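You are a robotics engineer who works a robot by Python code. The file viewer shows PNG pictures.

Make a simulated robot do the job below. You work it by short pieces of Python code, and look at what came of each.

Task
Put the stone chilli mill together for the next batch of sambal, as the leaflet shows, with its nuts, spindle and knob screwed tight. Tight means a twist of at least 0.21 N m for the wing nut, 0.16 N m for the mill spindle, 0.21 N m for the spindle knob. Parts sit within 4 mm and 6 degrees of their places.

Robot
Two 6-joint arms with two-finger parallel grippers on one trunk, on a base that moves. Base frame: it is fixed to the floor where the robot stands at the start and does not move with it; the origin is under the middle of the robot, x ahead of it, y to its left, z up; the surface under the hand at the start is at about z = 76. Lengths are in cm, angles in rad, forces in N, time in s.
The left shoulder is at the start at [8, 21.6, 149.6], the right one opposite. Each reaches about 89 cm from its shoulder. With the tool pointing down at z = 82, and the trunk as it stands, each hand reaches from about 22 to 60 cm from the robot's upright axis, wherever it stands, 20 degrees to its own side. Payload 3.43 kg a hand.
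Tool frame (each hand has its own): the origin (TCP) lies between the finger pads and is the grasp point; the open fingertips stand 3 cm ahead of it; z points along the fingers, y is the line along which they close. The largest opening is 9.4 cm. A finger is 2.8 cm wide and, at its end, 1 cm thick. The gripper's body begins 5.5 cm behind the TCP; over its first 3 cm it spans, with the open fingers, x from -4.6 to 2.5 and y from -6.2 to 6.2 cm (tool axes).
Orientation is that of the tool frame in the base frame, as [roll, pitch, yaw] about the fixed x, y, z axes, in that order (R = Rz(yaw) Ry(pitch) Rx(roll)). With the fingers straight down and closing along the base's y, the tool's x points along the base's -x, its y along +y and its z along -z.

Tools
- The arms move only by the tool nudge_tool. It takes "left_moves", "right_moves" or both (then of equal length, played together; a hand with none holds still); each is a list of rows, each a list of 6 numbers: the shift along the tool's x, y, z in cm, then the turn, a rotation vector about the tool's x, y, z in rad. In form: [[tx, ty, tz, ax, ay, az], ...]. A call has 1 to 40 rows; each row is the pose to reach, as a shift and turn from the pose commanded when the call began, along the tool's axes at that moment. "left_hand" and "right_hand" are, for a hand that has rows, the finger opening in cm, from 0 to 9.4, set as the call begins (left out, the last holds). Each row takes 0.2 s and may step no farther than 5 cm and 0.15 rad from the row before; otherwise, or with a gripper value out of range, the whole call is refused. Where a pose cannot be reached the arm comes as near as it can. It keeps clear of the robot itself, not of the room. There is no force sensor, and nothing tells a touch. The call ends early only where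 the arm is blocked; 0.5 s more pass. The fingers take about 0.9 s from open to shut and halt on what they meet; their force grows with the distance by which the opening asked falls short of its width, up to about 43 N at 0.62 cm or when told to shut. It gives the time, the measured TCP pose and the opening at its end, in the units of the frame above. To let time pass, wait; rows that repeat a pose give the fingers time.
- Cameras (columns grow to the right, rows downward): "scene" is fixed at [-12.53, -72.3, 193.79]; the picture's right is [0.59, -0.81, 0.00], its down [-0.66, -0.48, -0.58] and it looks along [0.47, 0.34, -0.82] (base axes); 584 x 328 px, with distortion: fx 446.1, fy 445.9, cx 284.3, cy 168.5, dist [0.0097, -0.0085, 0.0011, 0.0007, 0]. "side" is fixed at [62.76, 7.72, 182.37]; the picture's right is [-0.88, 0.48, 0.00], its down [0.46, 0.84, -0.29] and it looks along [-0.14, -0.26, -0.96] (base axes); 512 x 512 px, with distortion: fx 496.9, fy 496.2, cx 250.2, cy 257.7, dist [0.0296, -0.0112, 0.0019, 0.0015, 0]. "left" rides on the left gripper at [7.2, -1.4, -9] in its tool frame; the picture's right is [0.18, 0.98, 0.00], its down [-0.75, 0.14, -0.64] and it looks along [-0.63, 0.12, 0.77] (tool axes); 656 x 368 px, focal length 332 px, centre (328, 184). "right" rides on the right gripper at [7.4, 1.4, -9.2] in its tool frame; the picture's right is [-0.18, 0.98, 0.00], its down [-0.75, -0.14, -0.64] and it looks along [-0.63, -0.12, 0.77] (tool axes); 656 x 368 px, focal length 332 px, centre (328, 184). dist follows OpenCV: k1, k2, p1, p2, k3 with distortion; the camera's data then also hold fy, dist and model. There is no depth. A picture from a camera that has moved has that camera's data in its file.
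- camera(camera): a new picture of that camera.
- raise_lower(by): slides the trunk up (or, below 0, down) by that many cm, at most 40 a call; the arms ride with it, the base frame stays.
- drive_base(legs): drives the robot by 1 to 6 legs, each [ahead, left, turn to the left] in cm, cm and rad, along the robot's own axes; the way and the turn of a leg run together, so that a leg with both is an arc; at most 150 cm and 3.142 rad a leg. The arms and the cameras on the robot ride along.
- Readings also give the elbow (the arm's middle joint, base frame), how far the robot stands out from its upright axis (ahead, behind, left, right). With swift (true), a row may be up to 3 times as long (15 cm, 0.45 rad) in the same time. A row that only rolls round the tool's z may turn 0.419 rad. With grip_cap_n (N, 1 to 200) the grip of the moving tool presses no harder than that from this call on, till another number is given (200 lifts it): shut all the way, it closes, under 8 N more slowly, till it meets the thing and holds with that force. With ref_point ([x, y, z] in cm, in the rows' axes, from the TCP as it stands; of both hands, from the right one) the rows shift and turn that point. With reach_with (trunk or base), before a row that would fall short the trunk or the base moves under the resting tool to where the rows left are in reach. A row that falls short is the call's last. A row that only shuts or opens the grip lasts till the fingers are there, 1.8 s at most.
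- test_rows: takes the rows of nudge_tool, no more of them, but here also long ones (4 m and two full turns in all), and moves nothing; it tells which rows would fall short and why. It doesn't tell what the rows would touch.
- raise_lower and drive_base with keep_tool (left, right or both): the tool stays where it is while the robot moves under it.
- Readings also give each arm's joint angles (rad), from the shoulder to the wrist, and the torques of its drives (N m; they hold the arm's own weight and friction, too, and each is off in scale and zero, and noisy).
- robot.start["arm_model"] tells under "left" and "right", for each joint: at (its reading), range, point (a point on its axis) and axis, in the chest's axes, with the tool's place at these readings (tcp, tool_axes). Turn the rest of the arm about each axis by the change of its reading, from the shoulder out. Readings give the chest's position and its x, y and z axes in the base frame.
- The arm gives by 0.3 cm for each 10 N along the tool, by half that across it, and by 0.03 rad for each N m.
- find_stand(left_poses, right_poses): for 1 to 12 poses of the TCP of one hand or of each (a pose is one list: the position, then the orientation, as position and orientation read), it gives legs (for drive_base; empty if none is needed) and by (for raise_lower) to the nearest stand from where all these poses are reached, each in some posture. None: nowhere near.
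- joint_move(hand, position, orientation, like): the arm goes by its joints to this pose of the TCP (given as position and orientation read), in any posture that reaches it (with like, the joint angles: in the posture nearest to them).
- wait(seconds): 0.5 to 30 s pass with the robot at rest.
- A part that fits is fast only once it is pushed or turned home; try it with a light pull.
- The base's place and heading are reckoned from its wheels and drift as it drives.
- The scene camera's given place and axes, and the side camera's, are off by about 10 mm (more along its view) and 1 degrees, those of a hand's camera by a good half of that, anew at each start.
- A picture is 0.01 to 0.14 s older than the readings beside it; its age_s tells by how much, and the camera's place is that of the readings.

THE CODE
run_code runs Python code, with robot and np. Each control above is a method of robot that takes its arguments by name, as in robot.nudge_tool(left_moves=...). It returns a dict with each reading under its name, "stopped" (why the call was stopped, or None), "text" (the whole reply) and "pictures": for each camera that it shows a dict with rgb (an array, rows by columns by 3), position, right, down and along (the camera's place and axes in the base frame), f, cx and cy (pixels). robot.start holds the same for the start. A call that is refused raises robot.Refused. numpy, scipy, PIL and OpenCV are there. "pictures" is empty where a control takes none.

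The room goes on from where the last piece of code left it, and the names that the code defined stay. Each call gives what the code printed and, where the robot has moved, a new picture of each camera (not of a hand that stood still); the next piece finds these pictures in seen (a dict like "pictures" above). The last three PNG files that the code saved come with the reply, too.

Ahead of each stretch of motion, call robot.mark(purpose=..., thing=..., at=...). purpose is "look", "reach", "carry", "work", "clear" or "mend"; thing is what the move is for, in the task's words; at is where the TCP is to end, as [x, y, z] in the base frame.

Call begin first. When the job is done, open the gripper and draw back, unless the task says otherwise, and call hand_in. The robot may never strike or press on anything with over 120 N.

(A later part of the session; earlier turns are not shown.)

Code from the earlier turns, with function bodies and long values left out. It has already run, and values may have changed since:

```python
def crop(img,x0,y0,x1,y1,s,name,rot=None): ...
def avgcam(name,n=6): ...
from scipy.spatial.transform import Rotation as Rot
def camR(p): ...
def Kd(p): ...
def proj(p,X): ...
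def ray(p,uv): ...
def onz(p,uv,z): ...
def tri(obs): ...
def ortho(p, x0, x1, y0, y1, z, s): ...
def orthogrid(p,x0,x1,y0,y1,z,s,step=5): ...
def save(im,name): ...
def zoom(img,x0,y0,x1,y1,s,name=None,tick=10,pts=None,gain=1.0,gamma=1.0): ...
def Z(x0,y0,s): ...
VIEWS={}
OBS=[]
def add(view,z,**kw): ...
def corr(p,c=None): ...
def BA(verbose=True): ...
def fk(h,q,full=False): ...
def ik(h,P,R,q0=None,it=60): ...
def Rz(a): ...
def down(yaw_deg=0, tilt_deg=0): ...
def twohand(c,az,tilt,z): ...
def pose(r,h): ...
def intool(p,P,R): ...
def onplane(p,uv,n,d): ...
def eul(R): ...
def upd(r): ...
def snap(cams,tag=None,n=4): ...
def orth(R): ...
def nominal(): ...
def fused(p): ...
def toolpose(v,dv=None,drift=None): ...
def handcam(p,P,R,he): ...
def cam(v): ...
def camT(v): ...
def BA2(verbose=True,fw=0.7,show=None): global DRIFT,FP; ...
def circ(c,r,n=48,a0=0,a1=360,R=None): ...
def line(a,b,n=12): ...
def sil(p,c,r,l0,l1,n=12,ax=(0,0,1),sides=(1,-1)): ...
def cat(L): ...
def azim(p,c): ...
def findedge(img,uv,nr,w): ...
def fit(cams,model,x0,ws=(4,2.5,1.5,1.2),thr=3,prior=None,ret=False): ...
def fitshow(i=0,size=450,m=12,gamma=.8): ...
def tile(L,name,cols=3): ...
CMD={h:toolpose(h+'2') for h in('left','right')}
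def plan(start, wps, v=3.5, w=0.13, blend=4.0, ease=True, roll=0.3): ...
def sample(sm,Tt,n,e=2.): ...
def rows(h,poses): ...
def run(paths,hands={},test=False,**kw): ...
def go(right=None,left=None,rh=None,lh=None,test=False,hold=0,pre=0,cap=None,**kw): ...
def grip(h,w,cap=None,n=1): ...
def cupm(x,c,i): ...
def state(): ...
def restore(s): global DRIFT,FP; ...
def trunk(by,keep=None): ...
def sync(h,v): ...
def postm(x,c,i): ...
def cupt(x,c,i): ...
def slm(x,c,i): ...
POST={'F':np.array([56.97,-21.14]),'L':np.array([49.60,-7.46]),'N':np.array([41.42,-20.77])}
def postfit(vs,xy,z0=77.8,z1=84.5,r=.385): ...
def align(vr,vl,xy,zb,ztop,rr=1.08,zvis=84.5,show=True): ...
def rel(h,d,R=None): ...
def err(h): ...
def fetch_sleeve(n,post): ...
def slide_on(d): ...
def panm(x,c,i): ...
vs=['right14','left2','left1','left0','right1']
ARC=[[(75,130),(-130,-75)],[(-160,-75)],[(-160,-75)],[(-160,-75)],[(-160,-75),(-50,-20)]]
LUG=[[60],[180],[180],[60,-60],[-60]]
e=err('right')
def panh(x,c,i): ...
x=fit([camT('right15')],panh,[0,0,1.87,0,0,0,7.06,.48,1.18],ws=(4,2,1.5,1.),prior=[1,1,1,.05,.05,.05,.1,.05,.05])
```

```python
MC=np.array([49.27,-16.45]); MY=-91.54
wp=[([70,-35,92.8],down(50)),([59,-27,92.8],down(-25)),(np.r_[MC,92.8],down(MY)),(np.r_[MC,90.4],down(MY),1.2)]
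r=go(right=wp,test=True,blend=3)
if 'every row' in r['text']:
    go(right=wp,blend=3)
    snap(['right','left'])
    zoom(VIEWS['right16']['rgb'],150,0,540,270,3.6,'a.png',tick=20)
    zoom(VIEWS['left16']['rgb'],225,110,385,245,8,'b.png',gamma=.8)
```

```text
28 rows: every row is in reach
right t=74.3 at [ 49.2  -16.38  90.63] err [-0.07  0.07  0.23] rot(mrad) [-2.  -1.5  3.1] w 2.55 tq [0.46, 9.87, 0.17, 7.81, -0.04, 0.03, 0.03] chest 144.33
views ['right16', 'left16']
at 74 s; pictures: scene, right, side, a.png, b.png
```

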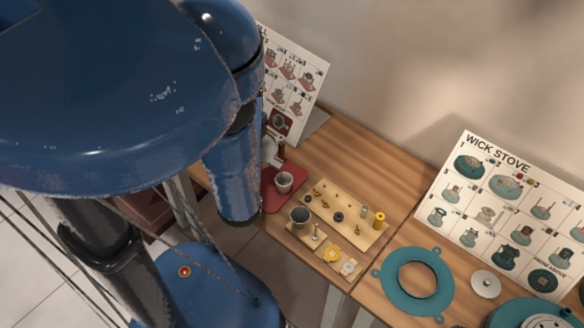

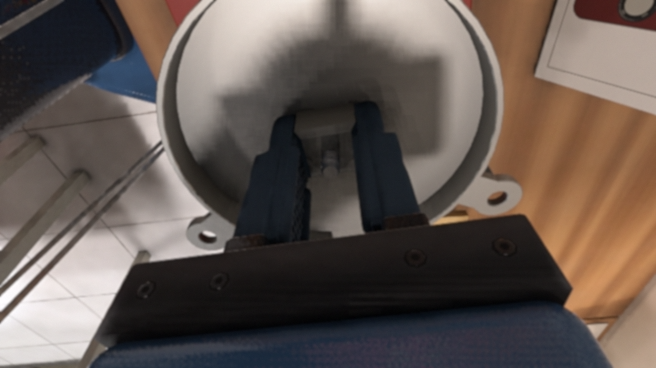

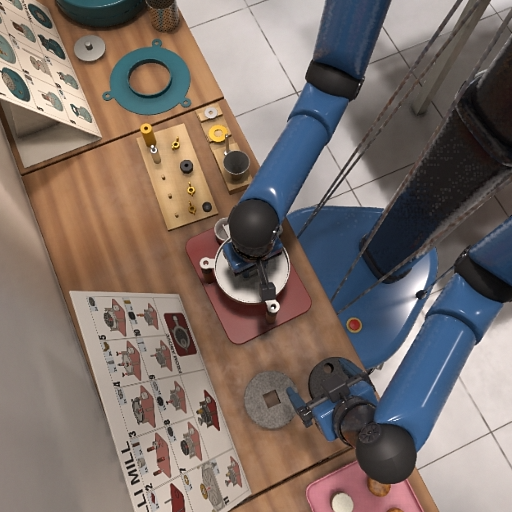

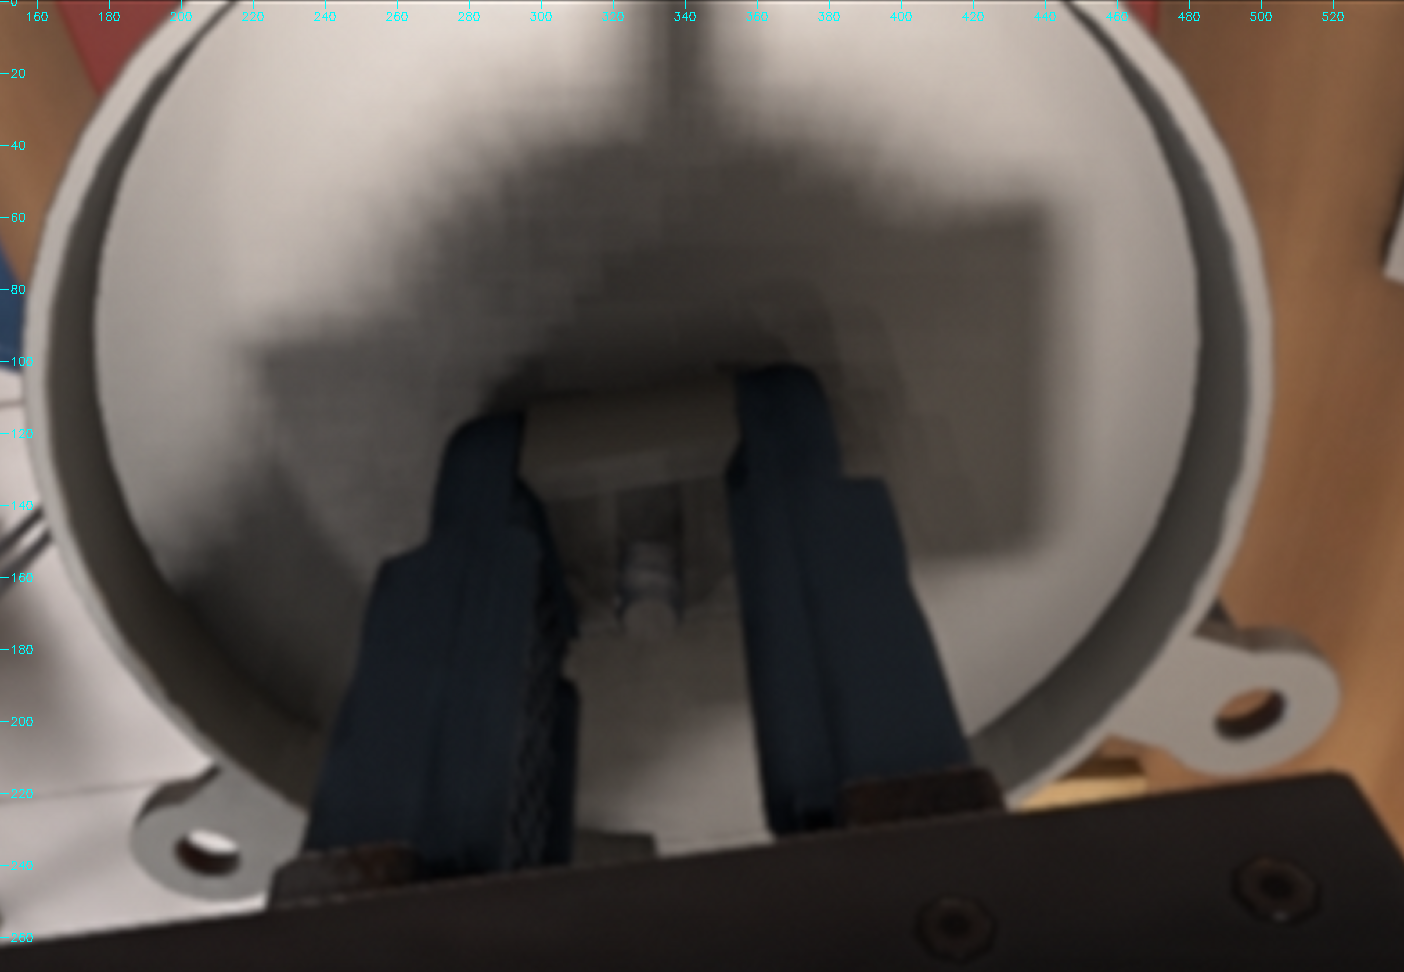

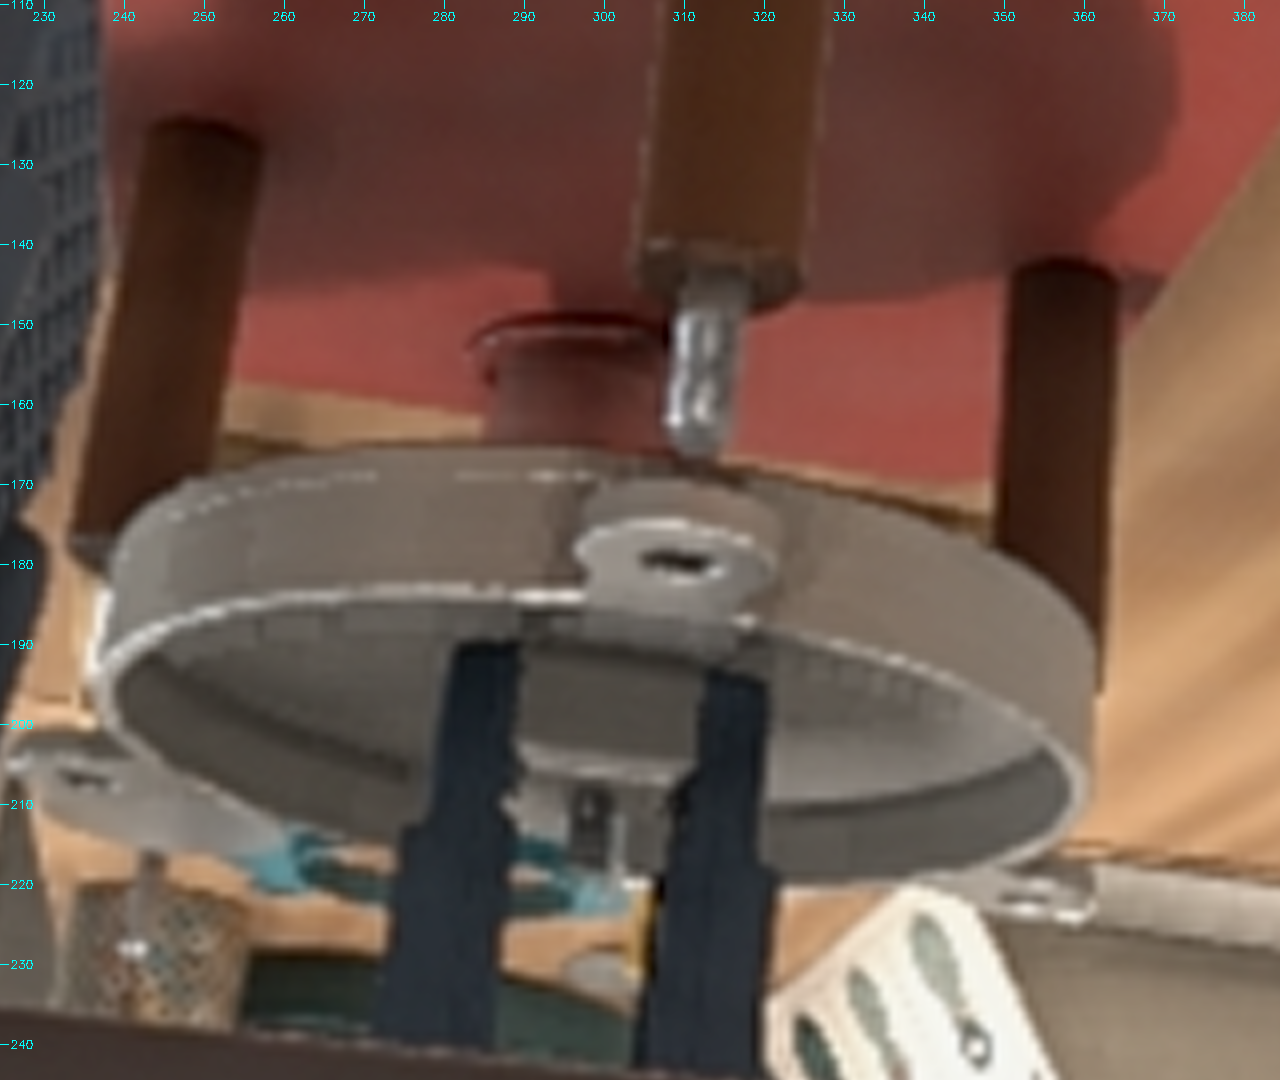

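```python
p=avgcam('side',8); p['cam']='side'; VIEWS['side16']=p
def lugs(x):
    R=Rot.from_rotvec([x[3],x[4],0]).as_matrix()@Rz(np.radians(x[5])); return R,[x[:3]+R@np.array([np.cos(np.radians(a)),np.sin(np.radians(a)),0])*9.0 for a in(60,180,-60)]
def panw(x,c,i):
    R,(F,Lg,N)=lugs(x); C=x[:3]; k=KIND[i]
    if k=='r': L=[circ(C,x[6],14,80,150,R),circ(C,x[6],14,-150,-75,R),circ(C,x[7],14,80,150,R),circ(C,x[7],14,-150,-75,R),circ(F,.47,18,R=R),circ(N,.47,18,R=R),circ(F,1.175,14,-35,150,R),circ(N,1.175,12,-150,-40,R)]
    if k=='l': L=[circ(Lg,.47,18,R=R),circ(Lg,1.175,16,90,270,R),circ(C,x[6],14,-110,-40,R),circ(C,x[6],14,30,110,R),circ(F,.47,10,R=R),circ(N,.47,10,R=R),circ(F,1.175,8,0,120,R),circ(N,1.175,8,-120,0,R)]
    if k=='s': L=[circ(F,.47,12,R=R),circ(F,1.175,14,-35,150,R),circ(Lg,.47,12,R=R),circ(Lg,1.175,14,90,270,R),circ(C,x[7],20,80,160,R),circ(C,x[7],10,-140,-100,R)]
    return cat(L)
P,R=toolpose('right16'); print('tool',P); x0=np.r_[P+R@[0,0,1.85],0,0,MY,7.08,7.38]
for KIND,vs in(('r',['right16']),('rl',['right16','left16']),('rls',['right16','left16','side16'])):
    x=fit([cam(v) for v in vs],panw,x0,ws=(2.5,1.5,1.),prior=[1,1,1,.05,.05,3,.05,.05]); print(KIND,x,fit.info,np.array(lugs(x)[1]).round(2).tolist())
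tile([fitshow(i,700) for i in(1,2)],'a.png')
KIND='s'; x=fit([cam('side16')],panw,x,ws=(1.5,1.),prior=[1,1,.001,1e-4,1e-4,3,.05,.2]); print('side only',x,np.array(lugs(x)[1]).round(2).tolist())
for k in'FLN':
    y=fit([cam('side14')],lambda x,c,i:circ(np.r_[x[:2],87.1],x[2],16),np.r_[POST[k],.36],ws=(1.2,1.)); print('side post',k,y)
y=fit([cam('left16')],lambda x,c,i:cat([sil(c,np.r_[x[:2],0],x[2],85.4,86.8,12)]),np.r_[POST['L'],.39],ws=(1.5,1.),prior=[1,.001,.05]); print('left post L',y)
for k in'FN':
    y=fit([cam('left16')],lambda x,c,i:sil(c,np.r_[x[:2],0],x[2],78,83,14),np.r_[POST[k],1.07],ws=(1.5,1.),prior=[1,.001,.1]); print('left sleeve',k,y)
```

```text
tool [ 49.153 -16.349  90.598]
r [ 49.168 -16.35   88.87   -0.007   0.    -91.539   7.121   7.36 ] n=108/118 med=0.20 [[56.84, -21.06, 88.9], [49.41, -7.35, 88.81], [41.26, -20.64, 88.9]]
rl [ 49.169 -16.348  88.857  -0.009   0.    -91.579   7.124   7.363] n=200/216 med=0.25 [[56.84, -21.06, 88.9], [49.42, -7.35, 88.78], [41.25, -20.63, 88.9]]
rls [ 49.176 -16.352  88.851  -0.009   0.002 -91.62    7.126   7.367] n=280/298 med=0.29 [[56.84, -21.07, 88.88], [49.43, -7.36, 88.77], [41.26, -20.63, 88.9]]
side only [ 49.289 -16.4    88.851  -0.009   0.002 -91.552   7.126   7.383] [[56.96, -21.11, 88.88], [49.53, -7.4, 88.77], [41.38, -20.69, 88.9]]
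side post F [ 57.011 -21.15    0.293]
side post L [49.633 -7.417  0.29 ]
side post N [ 41.438 -20.73    0.259]
left post L [49.54  -7.46   0.385]
left sleeve F [ 57.017 -21.14    1.049]
left sleeve N [ 41.393 -20.77    1.036]
at 74 s; pictures: a.png
```

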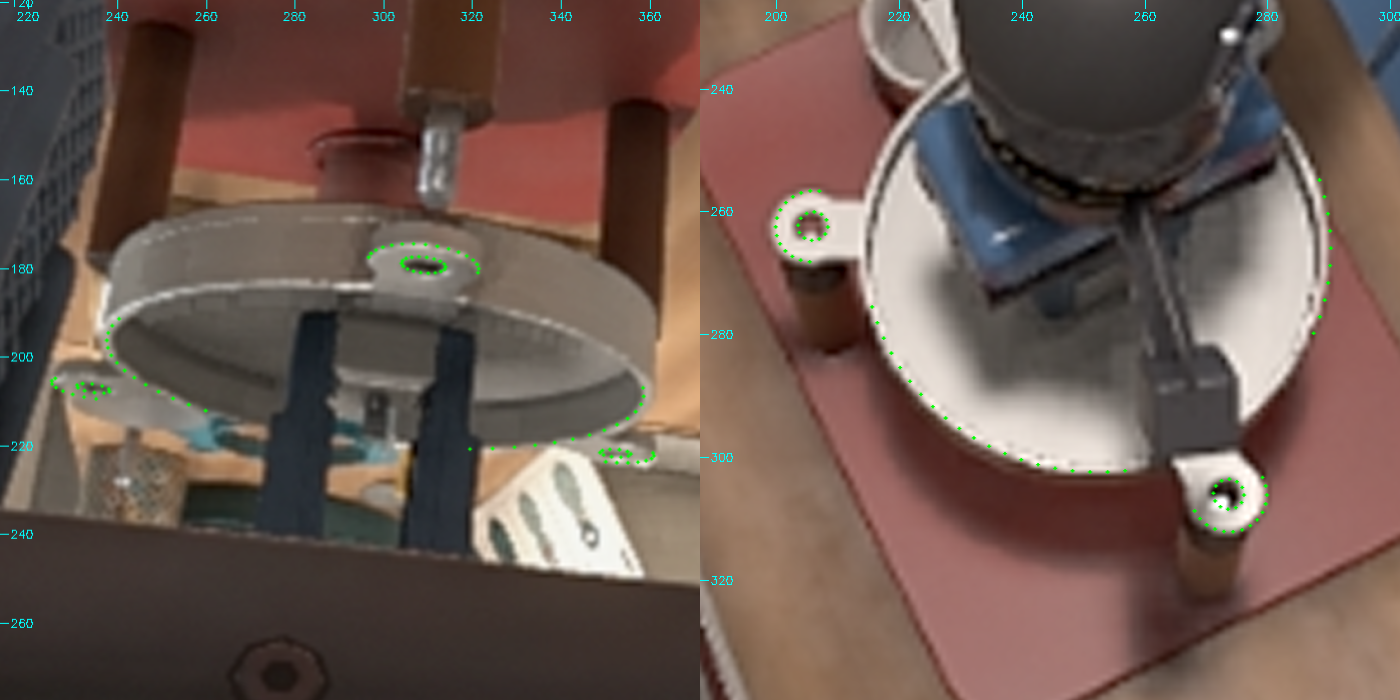

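```python
e0=err('right'); Rn=Rz(np.radians(-.08))@CMD['right'][1]
go(right=[rel('right',[.10,-.06,-.6],Rn),rel('right',[.10,-.06,-1.85],Rn)],v=.45,blend=.2)
snap(['right','left'])
zoom(VIEWS['right17']['rgb'],150,0,540,270,3.6,'a.png',tick=20)
zoom(VIEWS['left17']['rgb'],225,110,385,245,8,'b.png',gamma=.8)
```

```text
right t=75.8 at [ 49.35 -16.51  88.54] err [-0.02 -0.   -0.01] rot(mrad) [-2.9  2.7  4.5] w 2.55 tq [0.83, 10.26, 0.05, 7.58, -0.04, 0.12, -0.07] chest 144.33
views ['right17', 'left17']
at 76 s; pictures: scene, right, side, a.png, b.png
```

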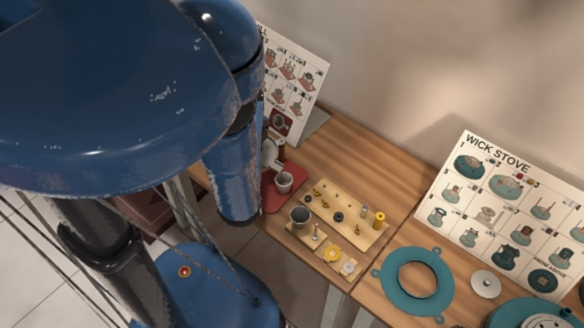

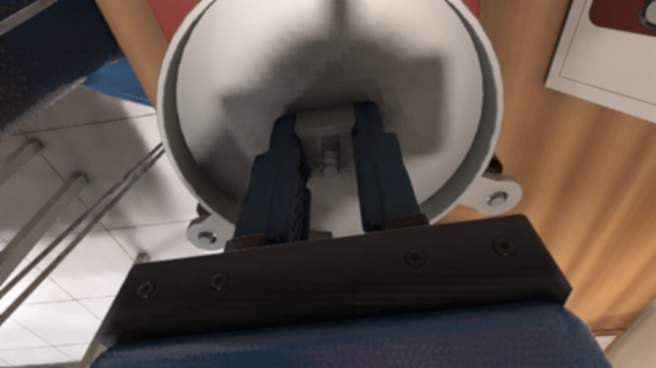

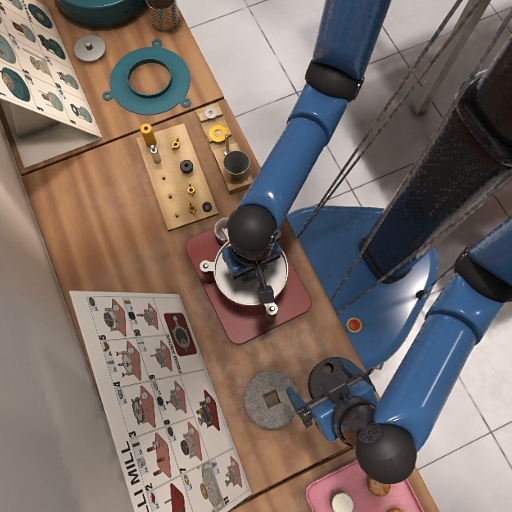

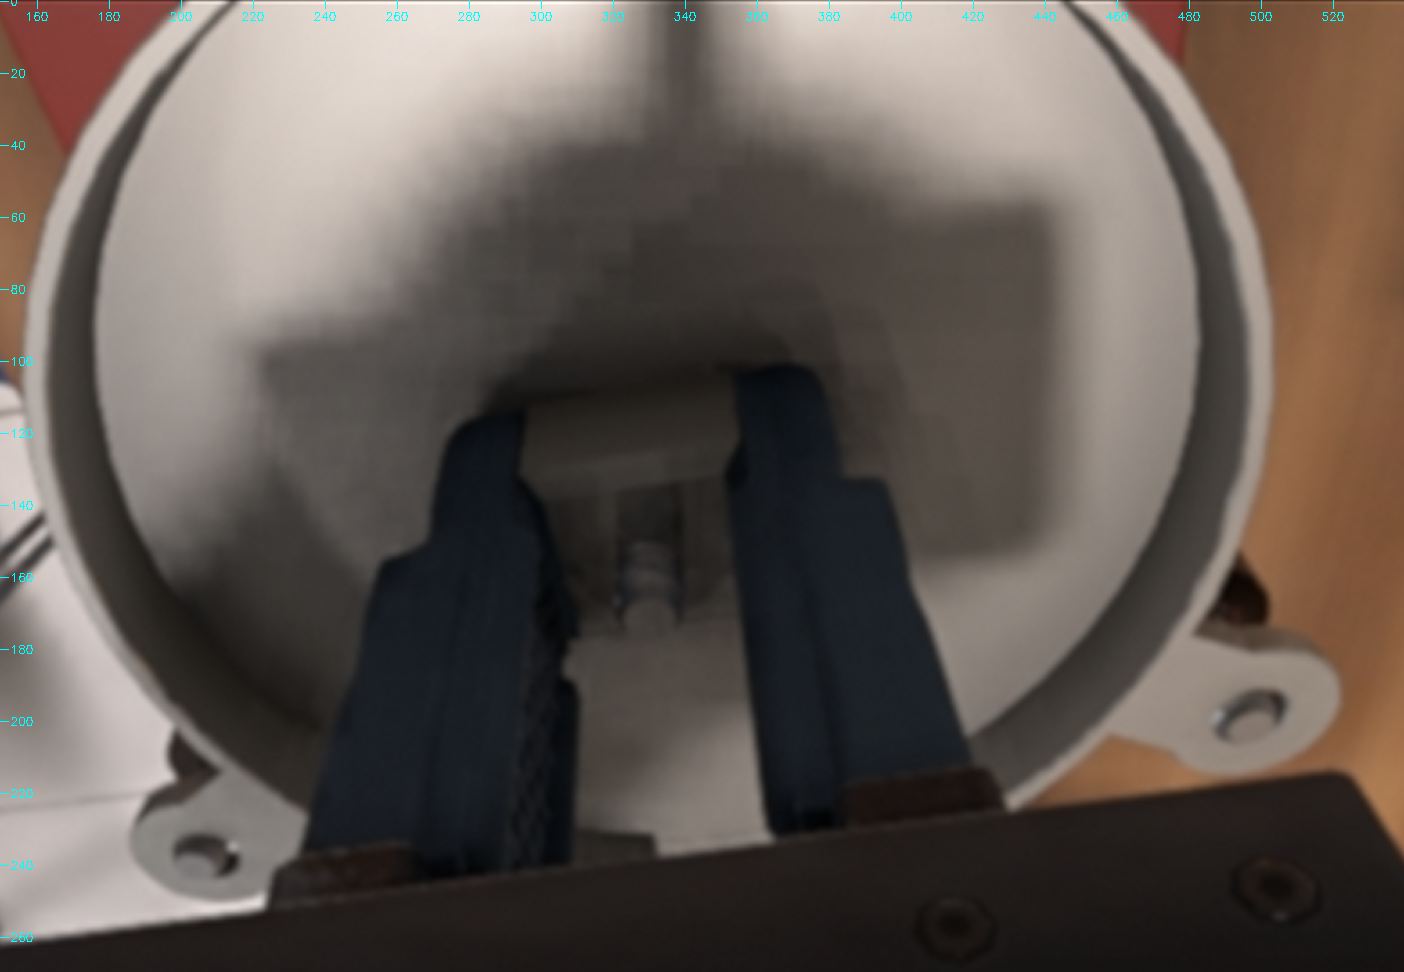

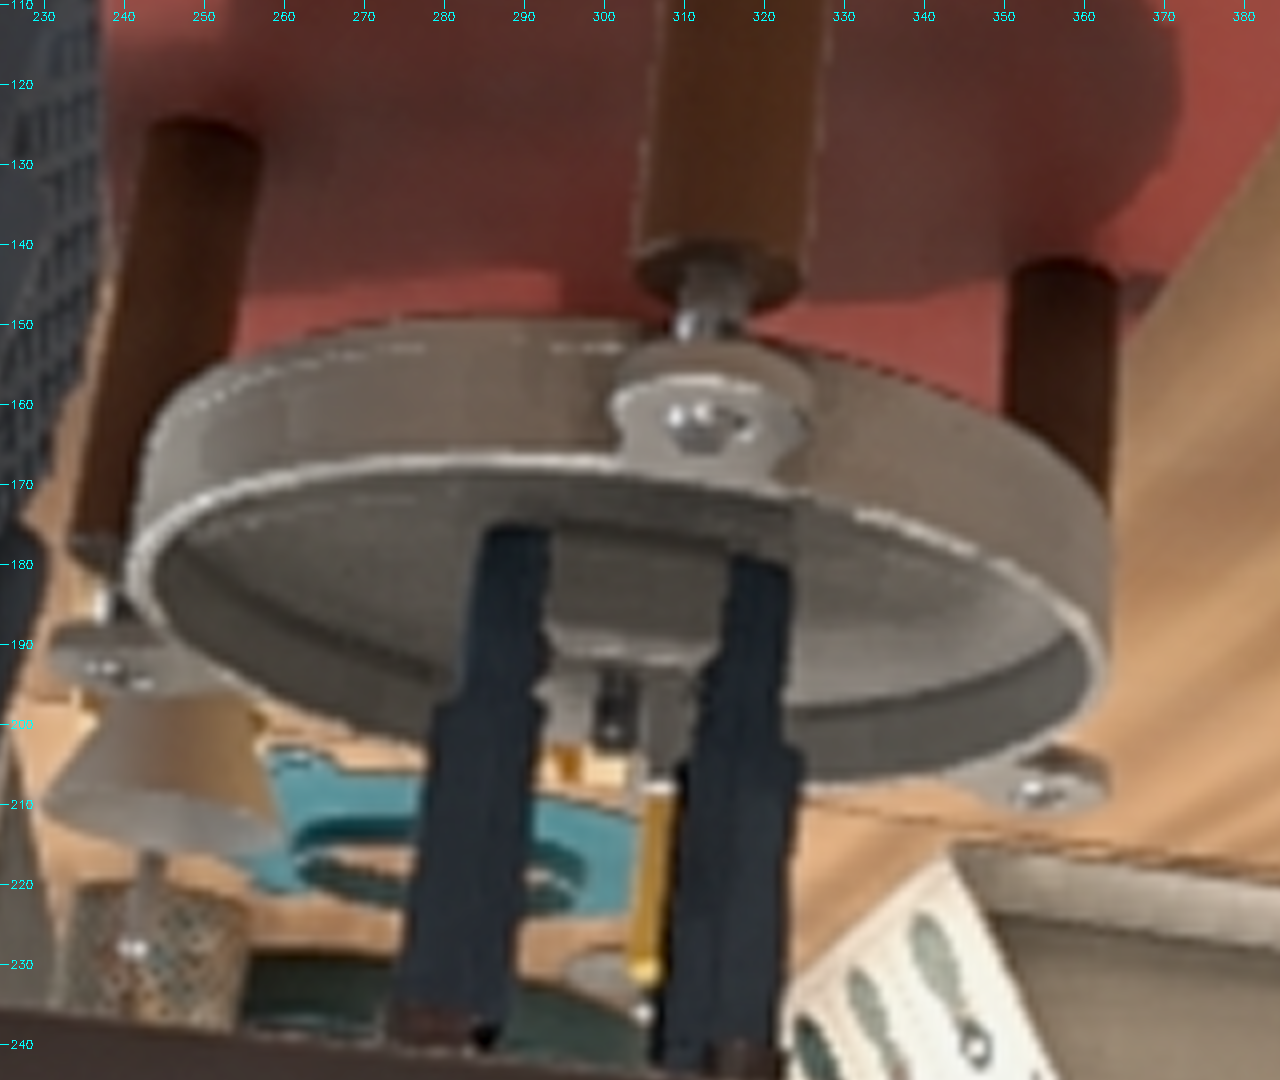

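```python
go(right=[rel('right',[-.04,0,-1.25])],v=.6)
snap(['right','left'])
def spm(x,c,i):
    C=np.r_[x[:2],0]; a=azim(c,C)
    return cat([circ(C+[0,0,x[2]],x[3],16),sil(c,C,x[4],x[5]+.2,x[2]-.3,6),sil(c,C,x[6],x[7]+.4,x[5]-.4,14),circ(C+[0,0,x[7]],x[6],10,a-70,a+70),circ(C+[0,0,x[5]],x[6]-.05,8,a+110,a+140),circ(C+[0,0,x[5]],x[6]-.05,8,a-140,a-110)])
x=fit([cam('right3'),cam('right7')],spm,[54.84,-52.6,83.26,.32,.39,81.9,.8,76.9],ws=(2.5,1.5,1.),thr=1.5); print(x,fit.info); SPIN=x
tile([fitshow(i,600) for i in(0,1)],'a.png')
zoom(VIEWS['left18']['rgb'],225,110,385,245,8,'b.png',gamma=.8)
```

```text
right t=77.0 at [ 49.29 -16.33  87.98] err [-0.04  0.18  0.68] rot(mrad) [-1.  -1.6  3.5] w 2.55 tq [-0.53, 6.1, 0.12, 3.6, -0.01, 0.6, -0.02] chest 144.38
views ['right18', 'left18']
[ 54.878 -52.62   83.305   0.289   0.388  81.607   0.885  76.914] n=157/164 med=0.19
at 77 s; pictures: scene, right, side, a.png, b.png
```

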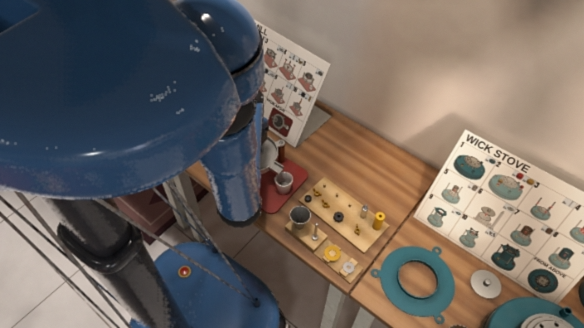

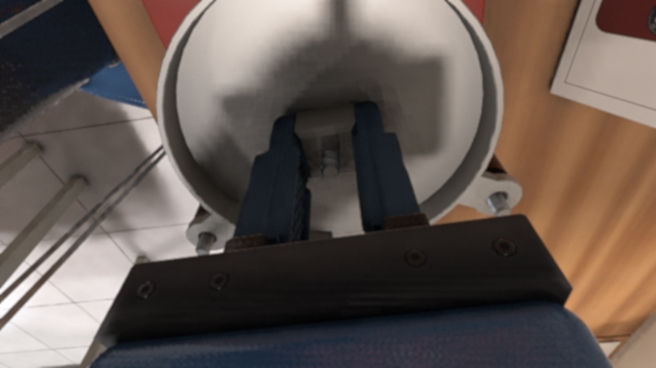

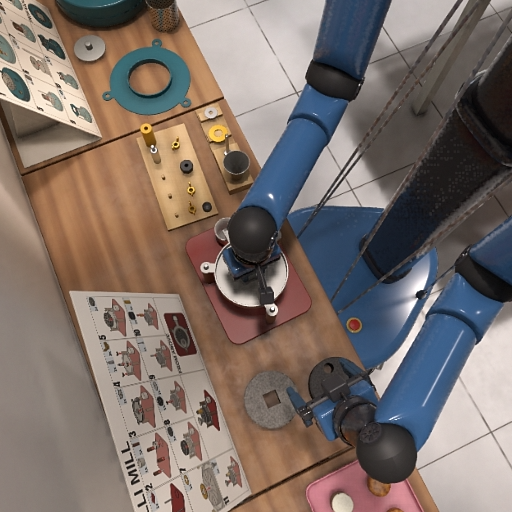

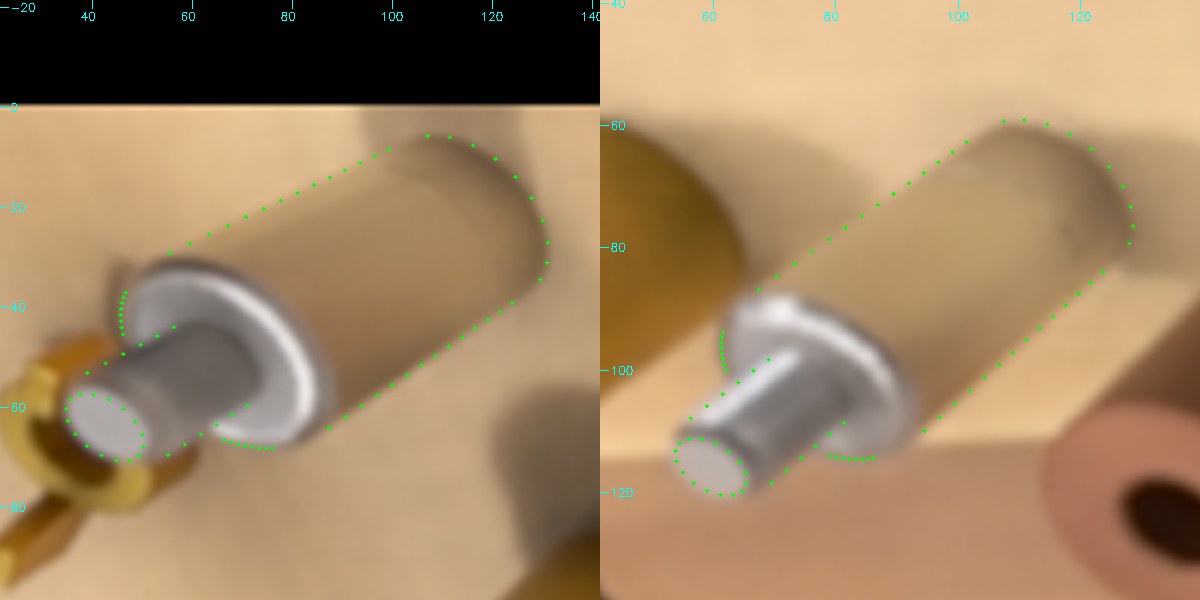

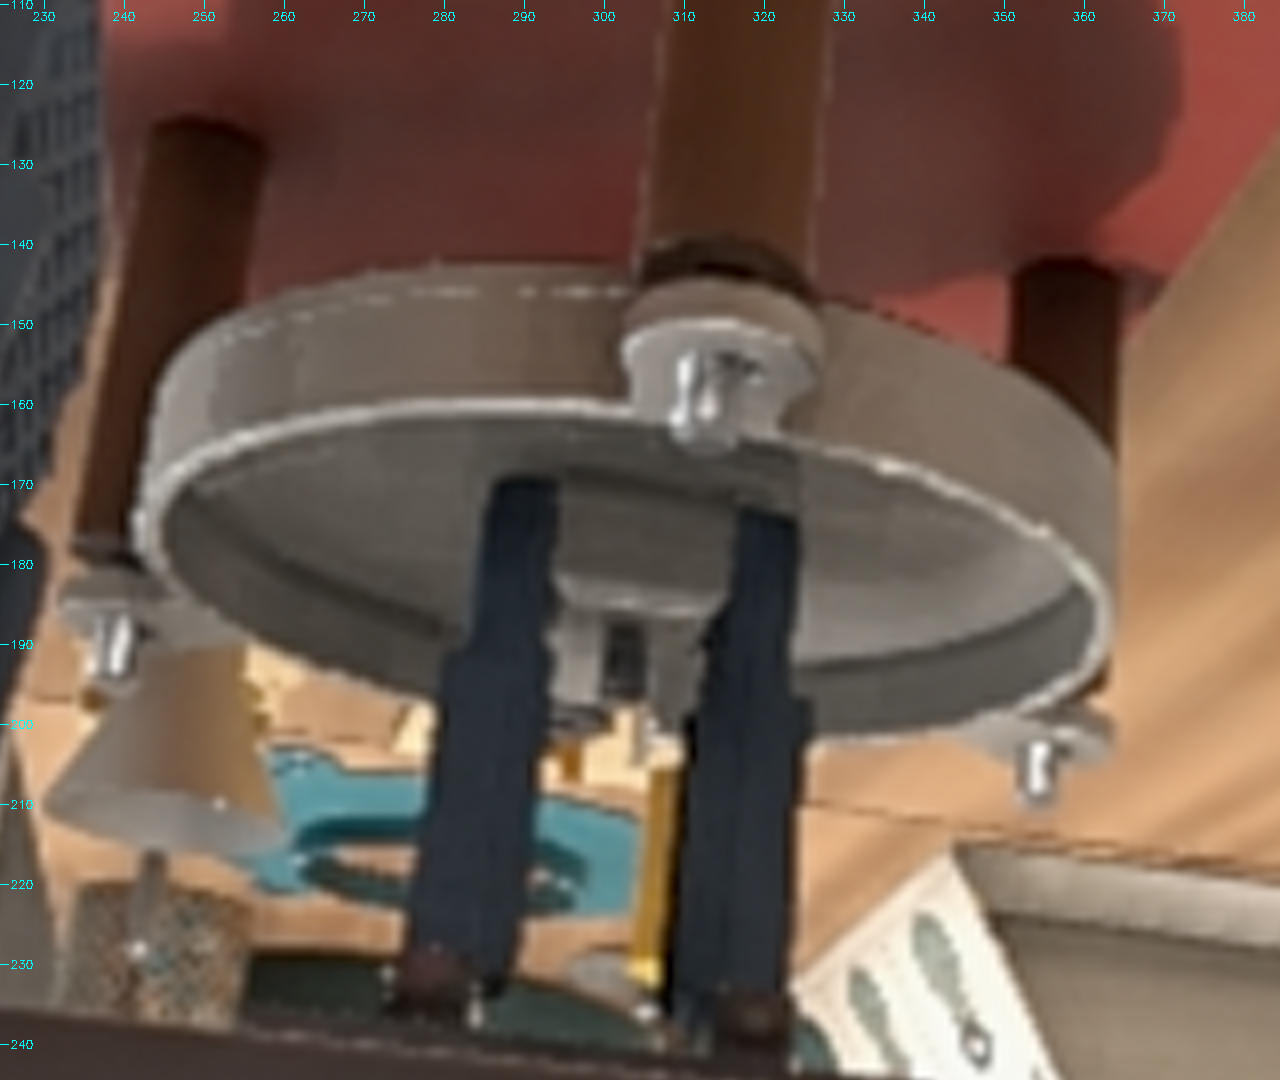

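```python
ims=[]
for t in('17','18'):
    ims+=[zoom(VIEWS['right'+t]['rgb'],180,210,230,260,9,None,gamma=.8),zoom(VIEWS['right'+t]['rgb'],475,172,525,222,9,None,gamma=.8),zoom(VIEWS['left'+t]['rgb'],295,135,333,173,11.85,None,gamma=.9)[:450,:450]]
tile(ims,'a.png')
for t in('17','18'):
    P,R=toolpose('right'+t); print('tool',P,'left',toolpose('left'+t)[0]); x0=np.r_[P+R@[0,0,1.75],-.008,0,MY,7.12,7.36]
    KIND='rl'; x=fit([cam('right'+t),cam('left'+t)],panw,x0,ws=(2.5,1.5,1.),prior=[1,1,1,.05,.05,3,.01,.01]); print(x,fit.info,np.array(lugs(x)[1]).round(2).tolist())
    y=fit([cam('left'+t)],lambda x,c,i:sil(c,np.r_[x[:2],0],x[2],78,84.5,14),np.r_[POST['L'],1.07],ws=(1.5,1.),prior=[1,.001,.1]); print('left sleeve L',y)
y=fit([cam('left16')],lambda x,c,i:sil(c,np.r_[x[:2],0],x[2],78,84.5,14),np.r_[POST['L'],1.07],ws=(1.5,1.),prior=[1,.001,.1]); print('left16 sleeve L',y)
y=fit([cam('left16')],lambda x,c,i:circ(np.r_[49.54,-7.46,x[0]],x[1],20,10,170),[85.15,1.07],ws=(1.5,1.),prior=[1,.01]); print('sleeve top',y)
print(onplane(cam('left16'),[Z(225,110,8)(712,307)],[0,1,0],-7.46+.38))
```

```text
tool [ 49.383 -16.431  88.567] left [49.564  9.394 94.901]
[ 49.4   -16.405  86.907   0.      0.002 -91.543   7.087   7.324] n=187/216 med=0.28 [[57.07, -21.11, 86.89], [49.64, -7.41, 86.91], [41.49, -20.69, 86.92]]
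left sleeve L [49.582 -7.46   0.975]
tool [ 49.379 -16.282  87.98 ] left [49.38   9.416 94.919]
[ 49.389 -16.286  86.251  -0.005   0.    -91.443   7.127   7.365] n=190/216 med=0.24 [[57.07, -20.98, 86.27], [49.62, -7.29, 86.21], [41.48, -20.59, 86.27]]
left sleeve L [49.496 -7.46   0.984]
left16 sleeve L [49.585 -7.46   0.977]
sleeve top [85.084  1.07 ]
[49.529 -7.08  85.605]
at 77 s; pictures: a.png
```

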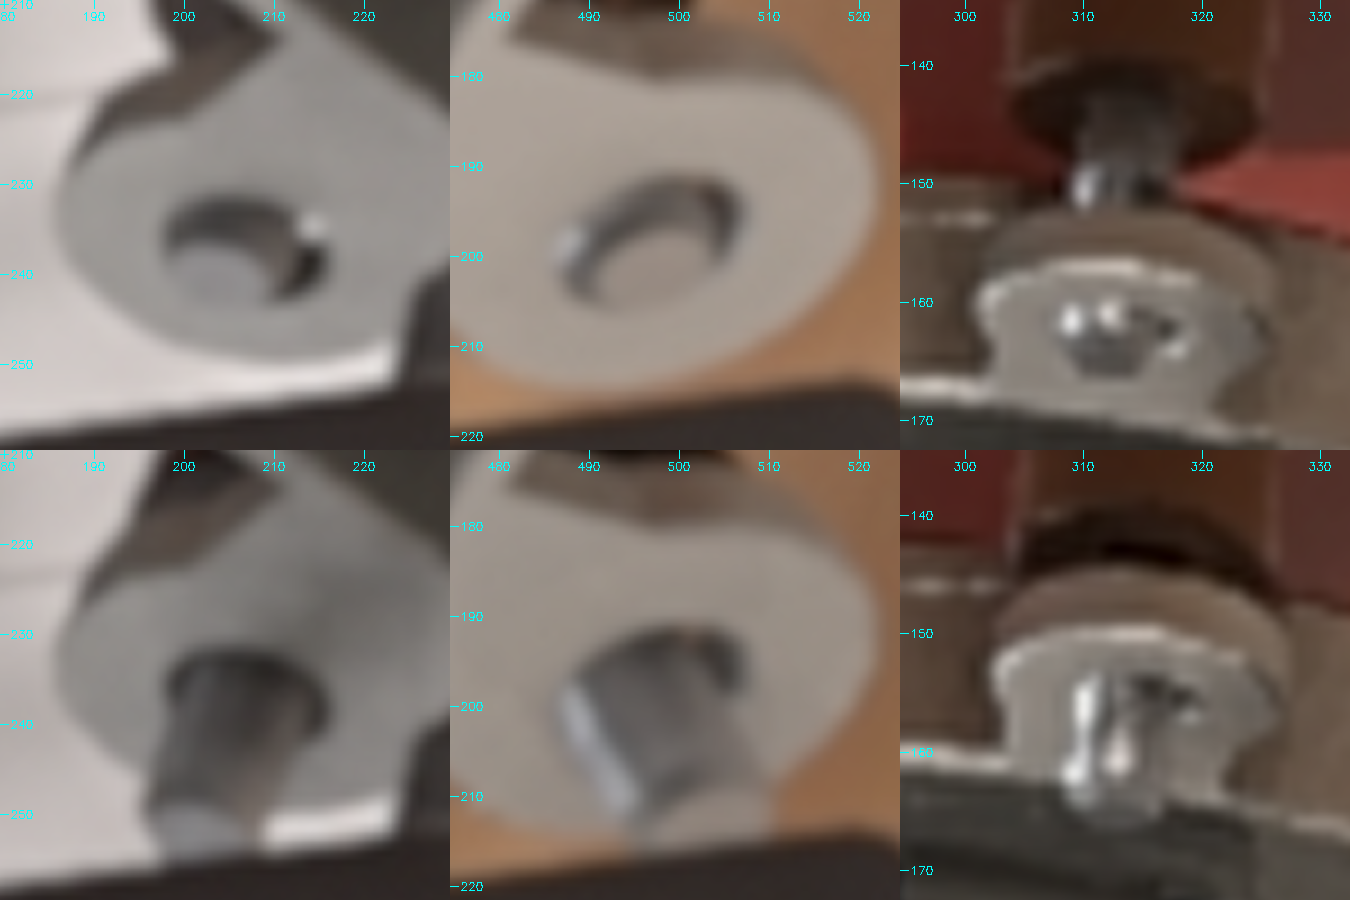

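```python
robot.mark(purpose='mend',thing='pan',at=[49.25,-16.5,87.4])
go(right=[rel('right',[-.11,-.05,.95]),rel('right',[-.11,-.05,.02])],v=.4,blend=.05)
snap(['right','left'])
t='19'; tile([zoom(VIEWS['right'+t]['rgb'],180,210,230,260,9,None,gamma=.8),zoom(VIEWS['right'+t]['rgb'],475,172,525,222,9,None,gamma=.8),zoom(VIEWS['left'+t]['rgb'],295,130,333,168,11.85,None,gamma=.9)[:450,:450]],'a.png')
```

```text
right t=78.6 at [ 49.12 -16.47  87.87] err [-0.1   0.09  0.55] rot(mrad) [7.2 7.4 4.5] w 2.55 tq [-0.32, 5.89, 0.0, 4.46, 0.09, 0.09, -0.07] chest 144.46
views ['right19', 'left19']
at 79 s; pictures: scene, side, a.png
```

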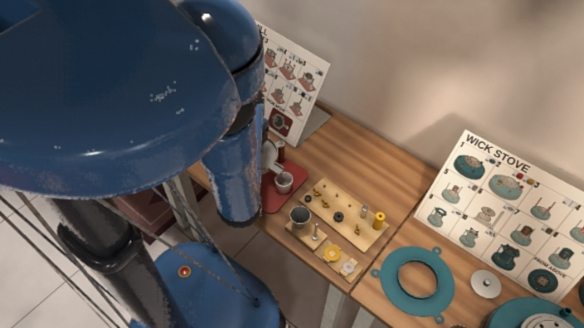

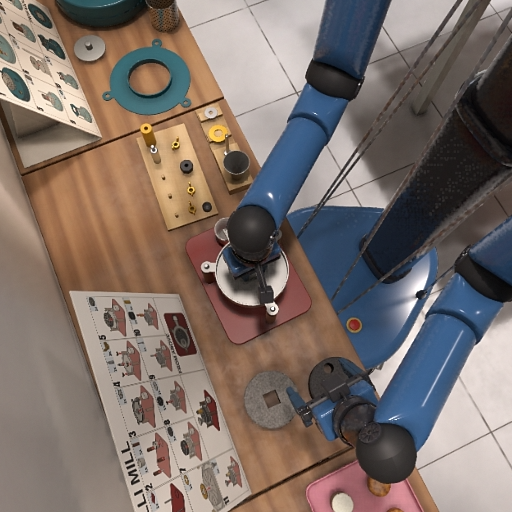

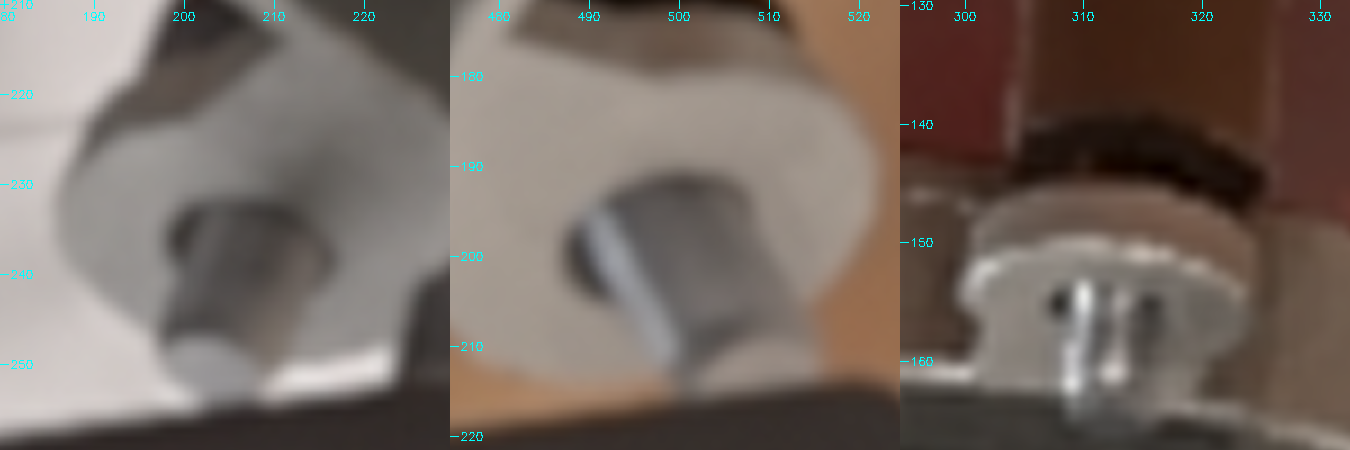

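```python
go(right=[rel('right',[.05,-.01,.3]),rel('right',[.2,-.03,.3])],v=.12,blend=.02)
snap(['right','left'])
def lugview(t): tile([zoom(VIEWS['right'+t]['rgb'],180,210,230,260,9,None,gamma=.8),zoom(VIEWS['right'+t]['rgb'],475,172,525,222,9,None,gamma=.8),zoom(VIEWS['left'+t]['rgb'],295,130,333,168,11.85,None,gamma=.9)[:450,:450]],'a.png')
lugview('20')
```

```text
right t=80.1 at [ 49.15 -16.49  87.89] err [-0.27  0.1   0.27] rot(mrad) [2.1 5.5 3.5] w 2.55 tq [1.55, 8.48, 0.26, 5.88, -0.5, 0.37, -0.04] chest 144.35
views ['right20', 'left20']
at 80 s; pictures: scene, side, a.png
```

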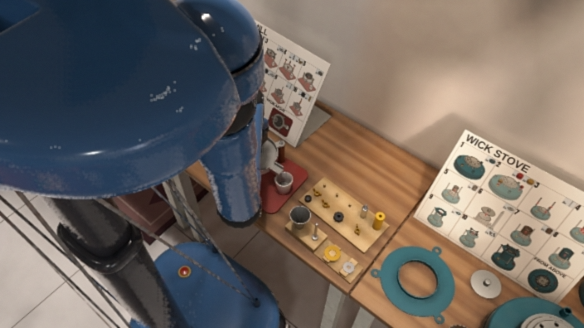

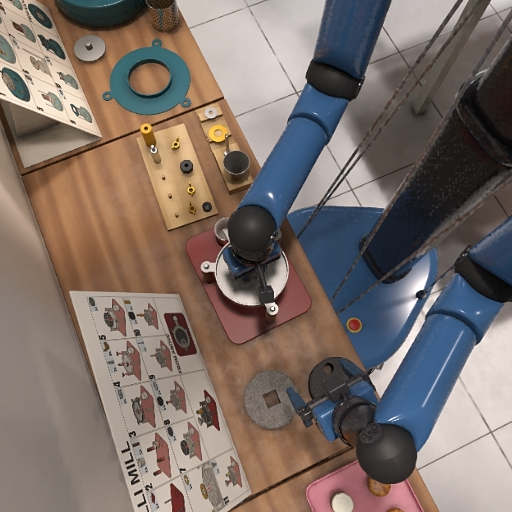

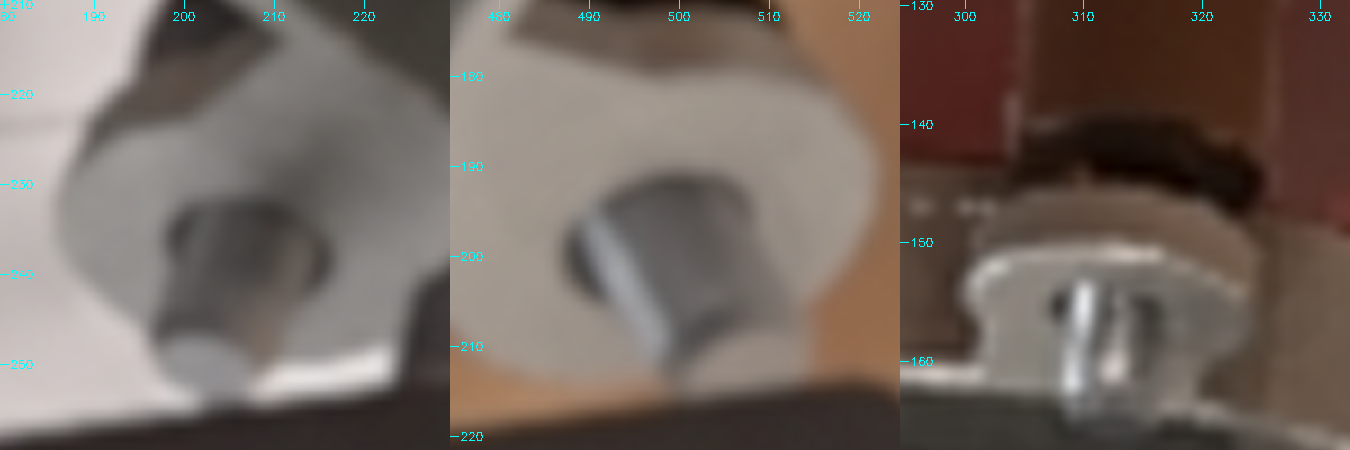

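```python
ims=[]
for t in('17','18','19','20'):
    P,R=toolpose('right'+t); cr,cl=cam('right'+t),cam('left'+t)
    KIND='r'; x=fit([cr],panw,np.r_[P+R@[0,0,1.73],-.004,0,MY,7.12,7.36],ws=(2.5,1.5,1.),prior=[1,1,.001,.003,.003,3,.05,.05]); Lg=lugs(x)[1]
    out=[]
    for k,H in(('F',Lg[0]),('N',Lg[2])):
        def m(y,c,i):
            C=np.r_[y[:2],0]; a=azim(c,C); L=[circ(C+[0,0,y[2]],.30,10,a-100,a+100)]
            if t!='17': L+=[sil(c,C,.39,H[2]+.25,y[2]-.2,8)]
            return cat(L)
        zt=87.15+(x[2]-(86.25+(P[2]-87.98)))
        y=fit([cr],m,[H[0]+{'17':-.08,'18':-.12,'19':.1,'20':.08}[t],H[1]-.03,zt],ws=(2,1.5,1.),thr=1,prior=[1,1,.001]); out.append((k,(H[:2]-y[:2]).round(3),round(zt-H[2],2),fit.info)); ims.append(fitshow(0,340))
    y=fit([cl],lambda y,c,i:circ(np.r_[y[0],Lg[1][1],y[1]],1.175,24,-10,190),[Lg[1][0],Lg[1][2]],ws=(2,1.5,1.))
    s=fit([cl],lambda x,c,i:sil(c,np.r_[x[:2],0],x[2],78,84.5,14),np.r_[POST['L'],1.0],ws=(1.5,1.),prior=[1,.001,.1])
    print(t,'hole-post',out,'L dx',round(y[0]-s[0]+.045,3),'lugL z',round(y[1],2),'yaw',round(x[5],2))
tile(ims,'a.png',4)
```

```text
17 hole-post [('F', array([ 0.099, -0.057]), np.float64(0.28), 'n=10/10 med=0.06'), ('N', array([ 0.117, -0.036]), np.float64(0.25), 'n=10/10 med=0.10')] L dx 0.106 lugL z 86.88 yaw -91.52
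18 hole-post [('F', array([ 0.134, -0.028]), np.float64(0.88), 'n=22/26 med=0.08'), ('N', array([-0.037, -0.102]), np.float64(0.87), 'n=19/26 med=0.20')] L dx 0.097 lugL z 86.2 yaw -91.52
19 hole-post [('F', array([-0.114,  0.022]), np.float64(1.13), 'n=24/26 med=0.13'), ('N', array([-0.037,  0.025]), np.float64(0.97), 'n=24/26 med=0.19')] L dx -0.083 lugL z 86.18 yaw -91.54
20 hole-post [('F', array([-0.133,  0.115]), np.float64(1.0), 'n=24/26 med=0.10'), ('N', array([0.103, 0.127]), np.float64(0.85), 'n=25/26 med=0.14')] L dx -0.066 lugL z 86.19 yaw -91.54
at 80 s; pictures: a.png
```

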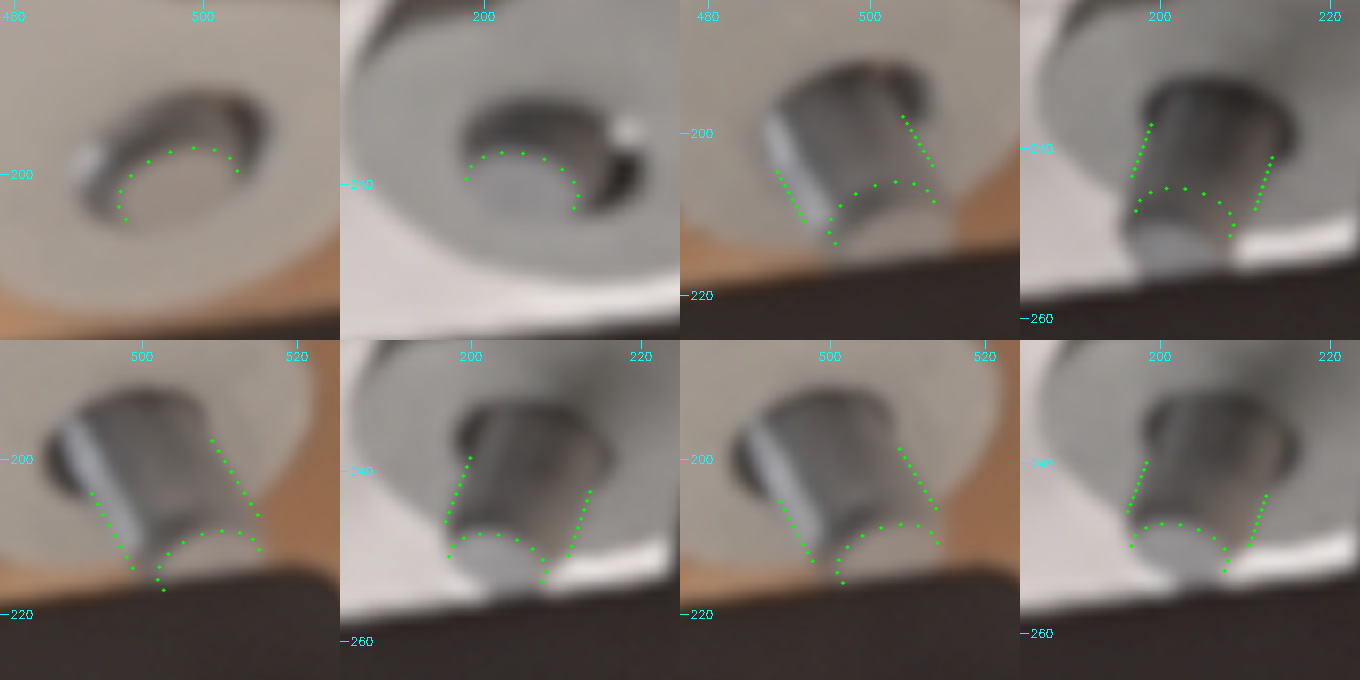

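```python
def holeoff(t):
    P,R=toolpose('right'+t); cr,cl=cam('right'+t),cam('left'+t); global KIND
    KIND='r'; x=fit([cr],panw,np.r_[P+R@[0,0,1.73],-.004,0,MY,7.12,7.36],ws=(2.5,1.5,1.),prior=[1,1,.001,.003,.003,3,.05,.05]); Lg=lugs(x)[1]; A=[];b=[];ims=[]
    for H in(Lg[0],Lg[2]):
        d=H[:2]-cr['position'][:2]; d/=np.linalg.norm(d); n=np.array([-d[1],d[0]]); hh=87.2-(P[2]-1.73)
        def m(y,c,i):
            C=np.r_[H[:2]+n*y[0],H[2]]; return sil(c,C,y[1],.2,max(hh-.25,.35),10)
        y=fit([cr],m,[0,.39],ws=(2.5,1.5,1.),thr=.8,prior=[1,.02]); A.append(n); b.append(-y[0]); ims.append(fitshow(0,450))
    y=fit([cl],lambda y,c,i:circ(np.r_[y[0],Lg[1][1],y[1]],1.175,24,-10,190),[Lg[1][0],Lg[1][2]],ws=(2,1.5,1.)); ims.append(fitshow(0,450))
    s=fit([cl],lambda x,c,i:sil(c,np.r_[x[:2],0],x[2],78,84.5,14),np.r_[POST['L'],1.0],ws=(1.5,1.),prior=[1,.001,.1])
    print(t,'hole-post',np.linalg.solve(A,b),'L dx',round(y[0]-s[0]+.045,3),'lug z',round(y[1],2)); tile(ims,'a.png')
for t in('18','19','20'): holeoff(t)
go(right=[(np.array([49.33,-16.46,88.1]),CMD['right'][1])],v=.25)
snap(['right','left']); holeoff('21')
```

```text
18 hole-post [ 0.034 -0.009] L dx 0.097 lug z 86.2
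19 hole-post [-0.086 -0.033] L dx -0.083 lug z 86.18
20 hole-post [-0.045 -0.067] L dx -0.066 lug z 86.19
right t=81.5 at [ 49.41 -16.44  88.12] err [0.08 0.02 0.02] rot(mrad) [-5.   1.7  4.5] w 2.55 tq [0.97, 10.16, 0.09, 7.71, 0.0, -0.09, 0.02] chest 144.35
views ['right21', 'left21']
21 hole-post [-0.035 -0.1  ] L dx 0.06 lug z 86.38
at 81 s; pictures: scene, side, a.png
```

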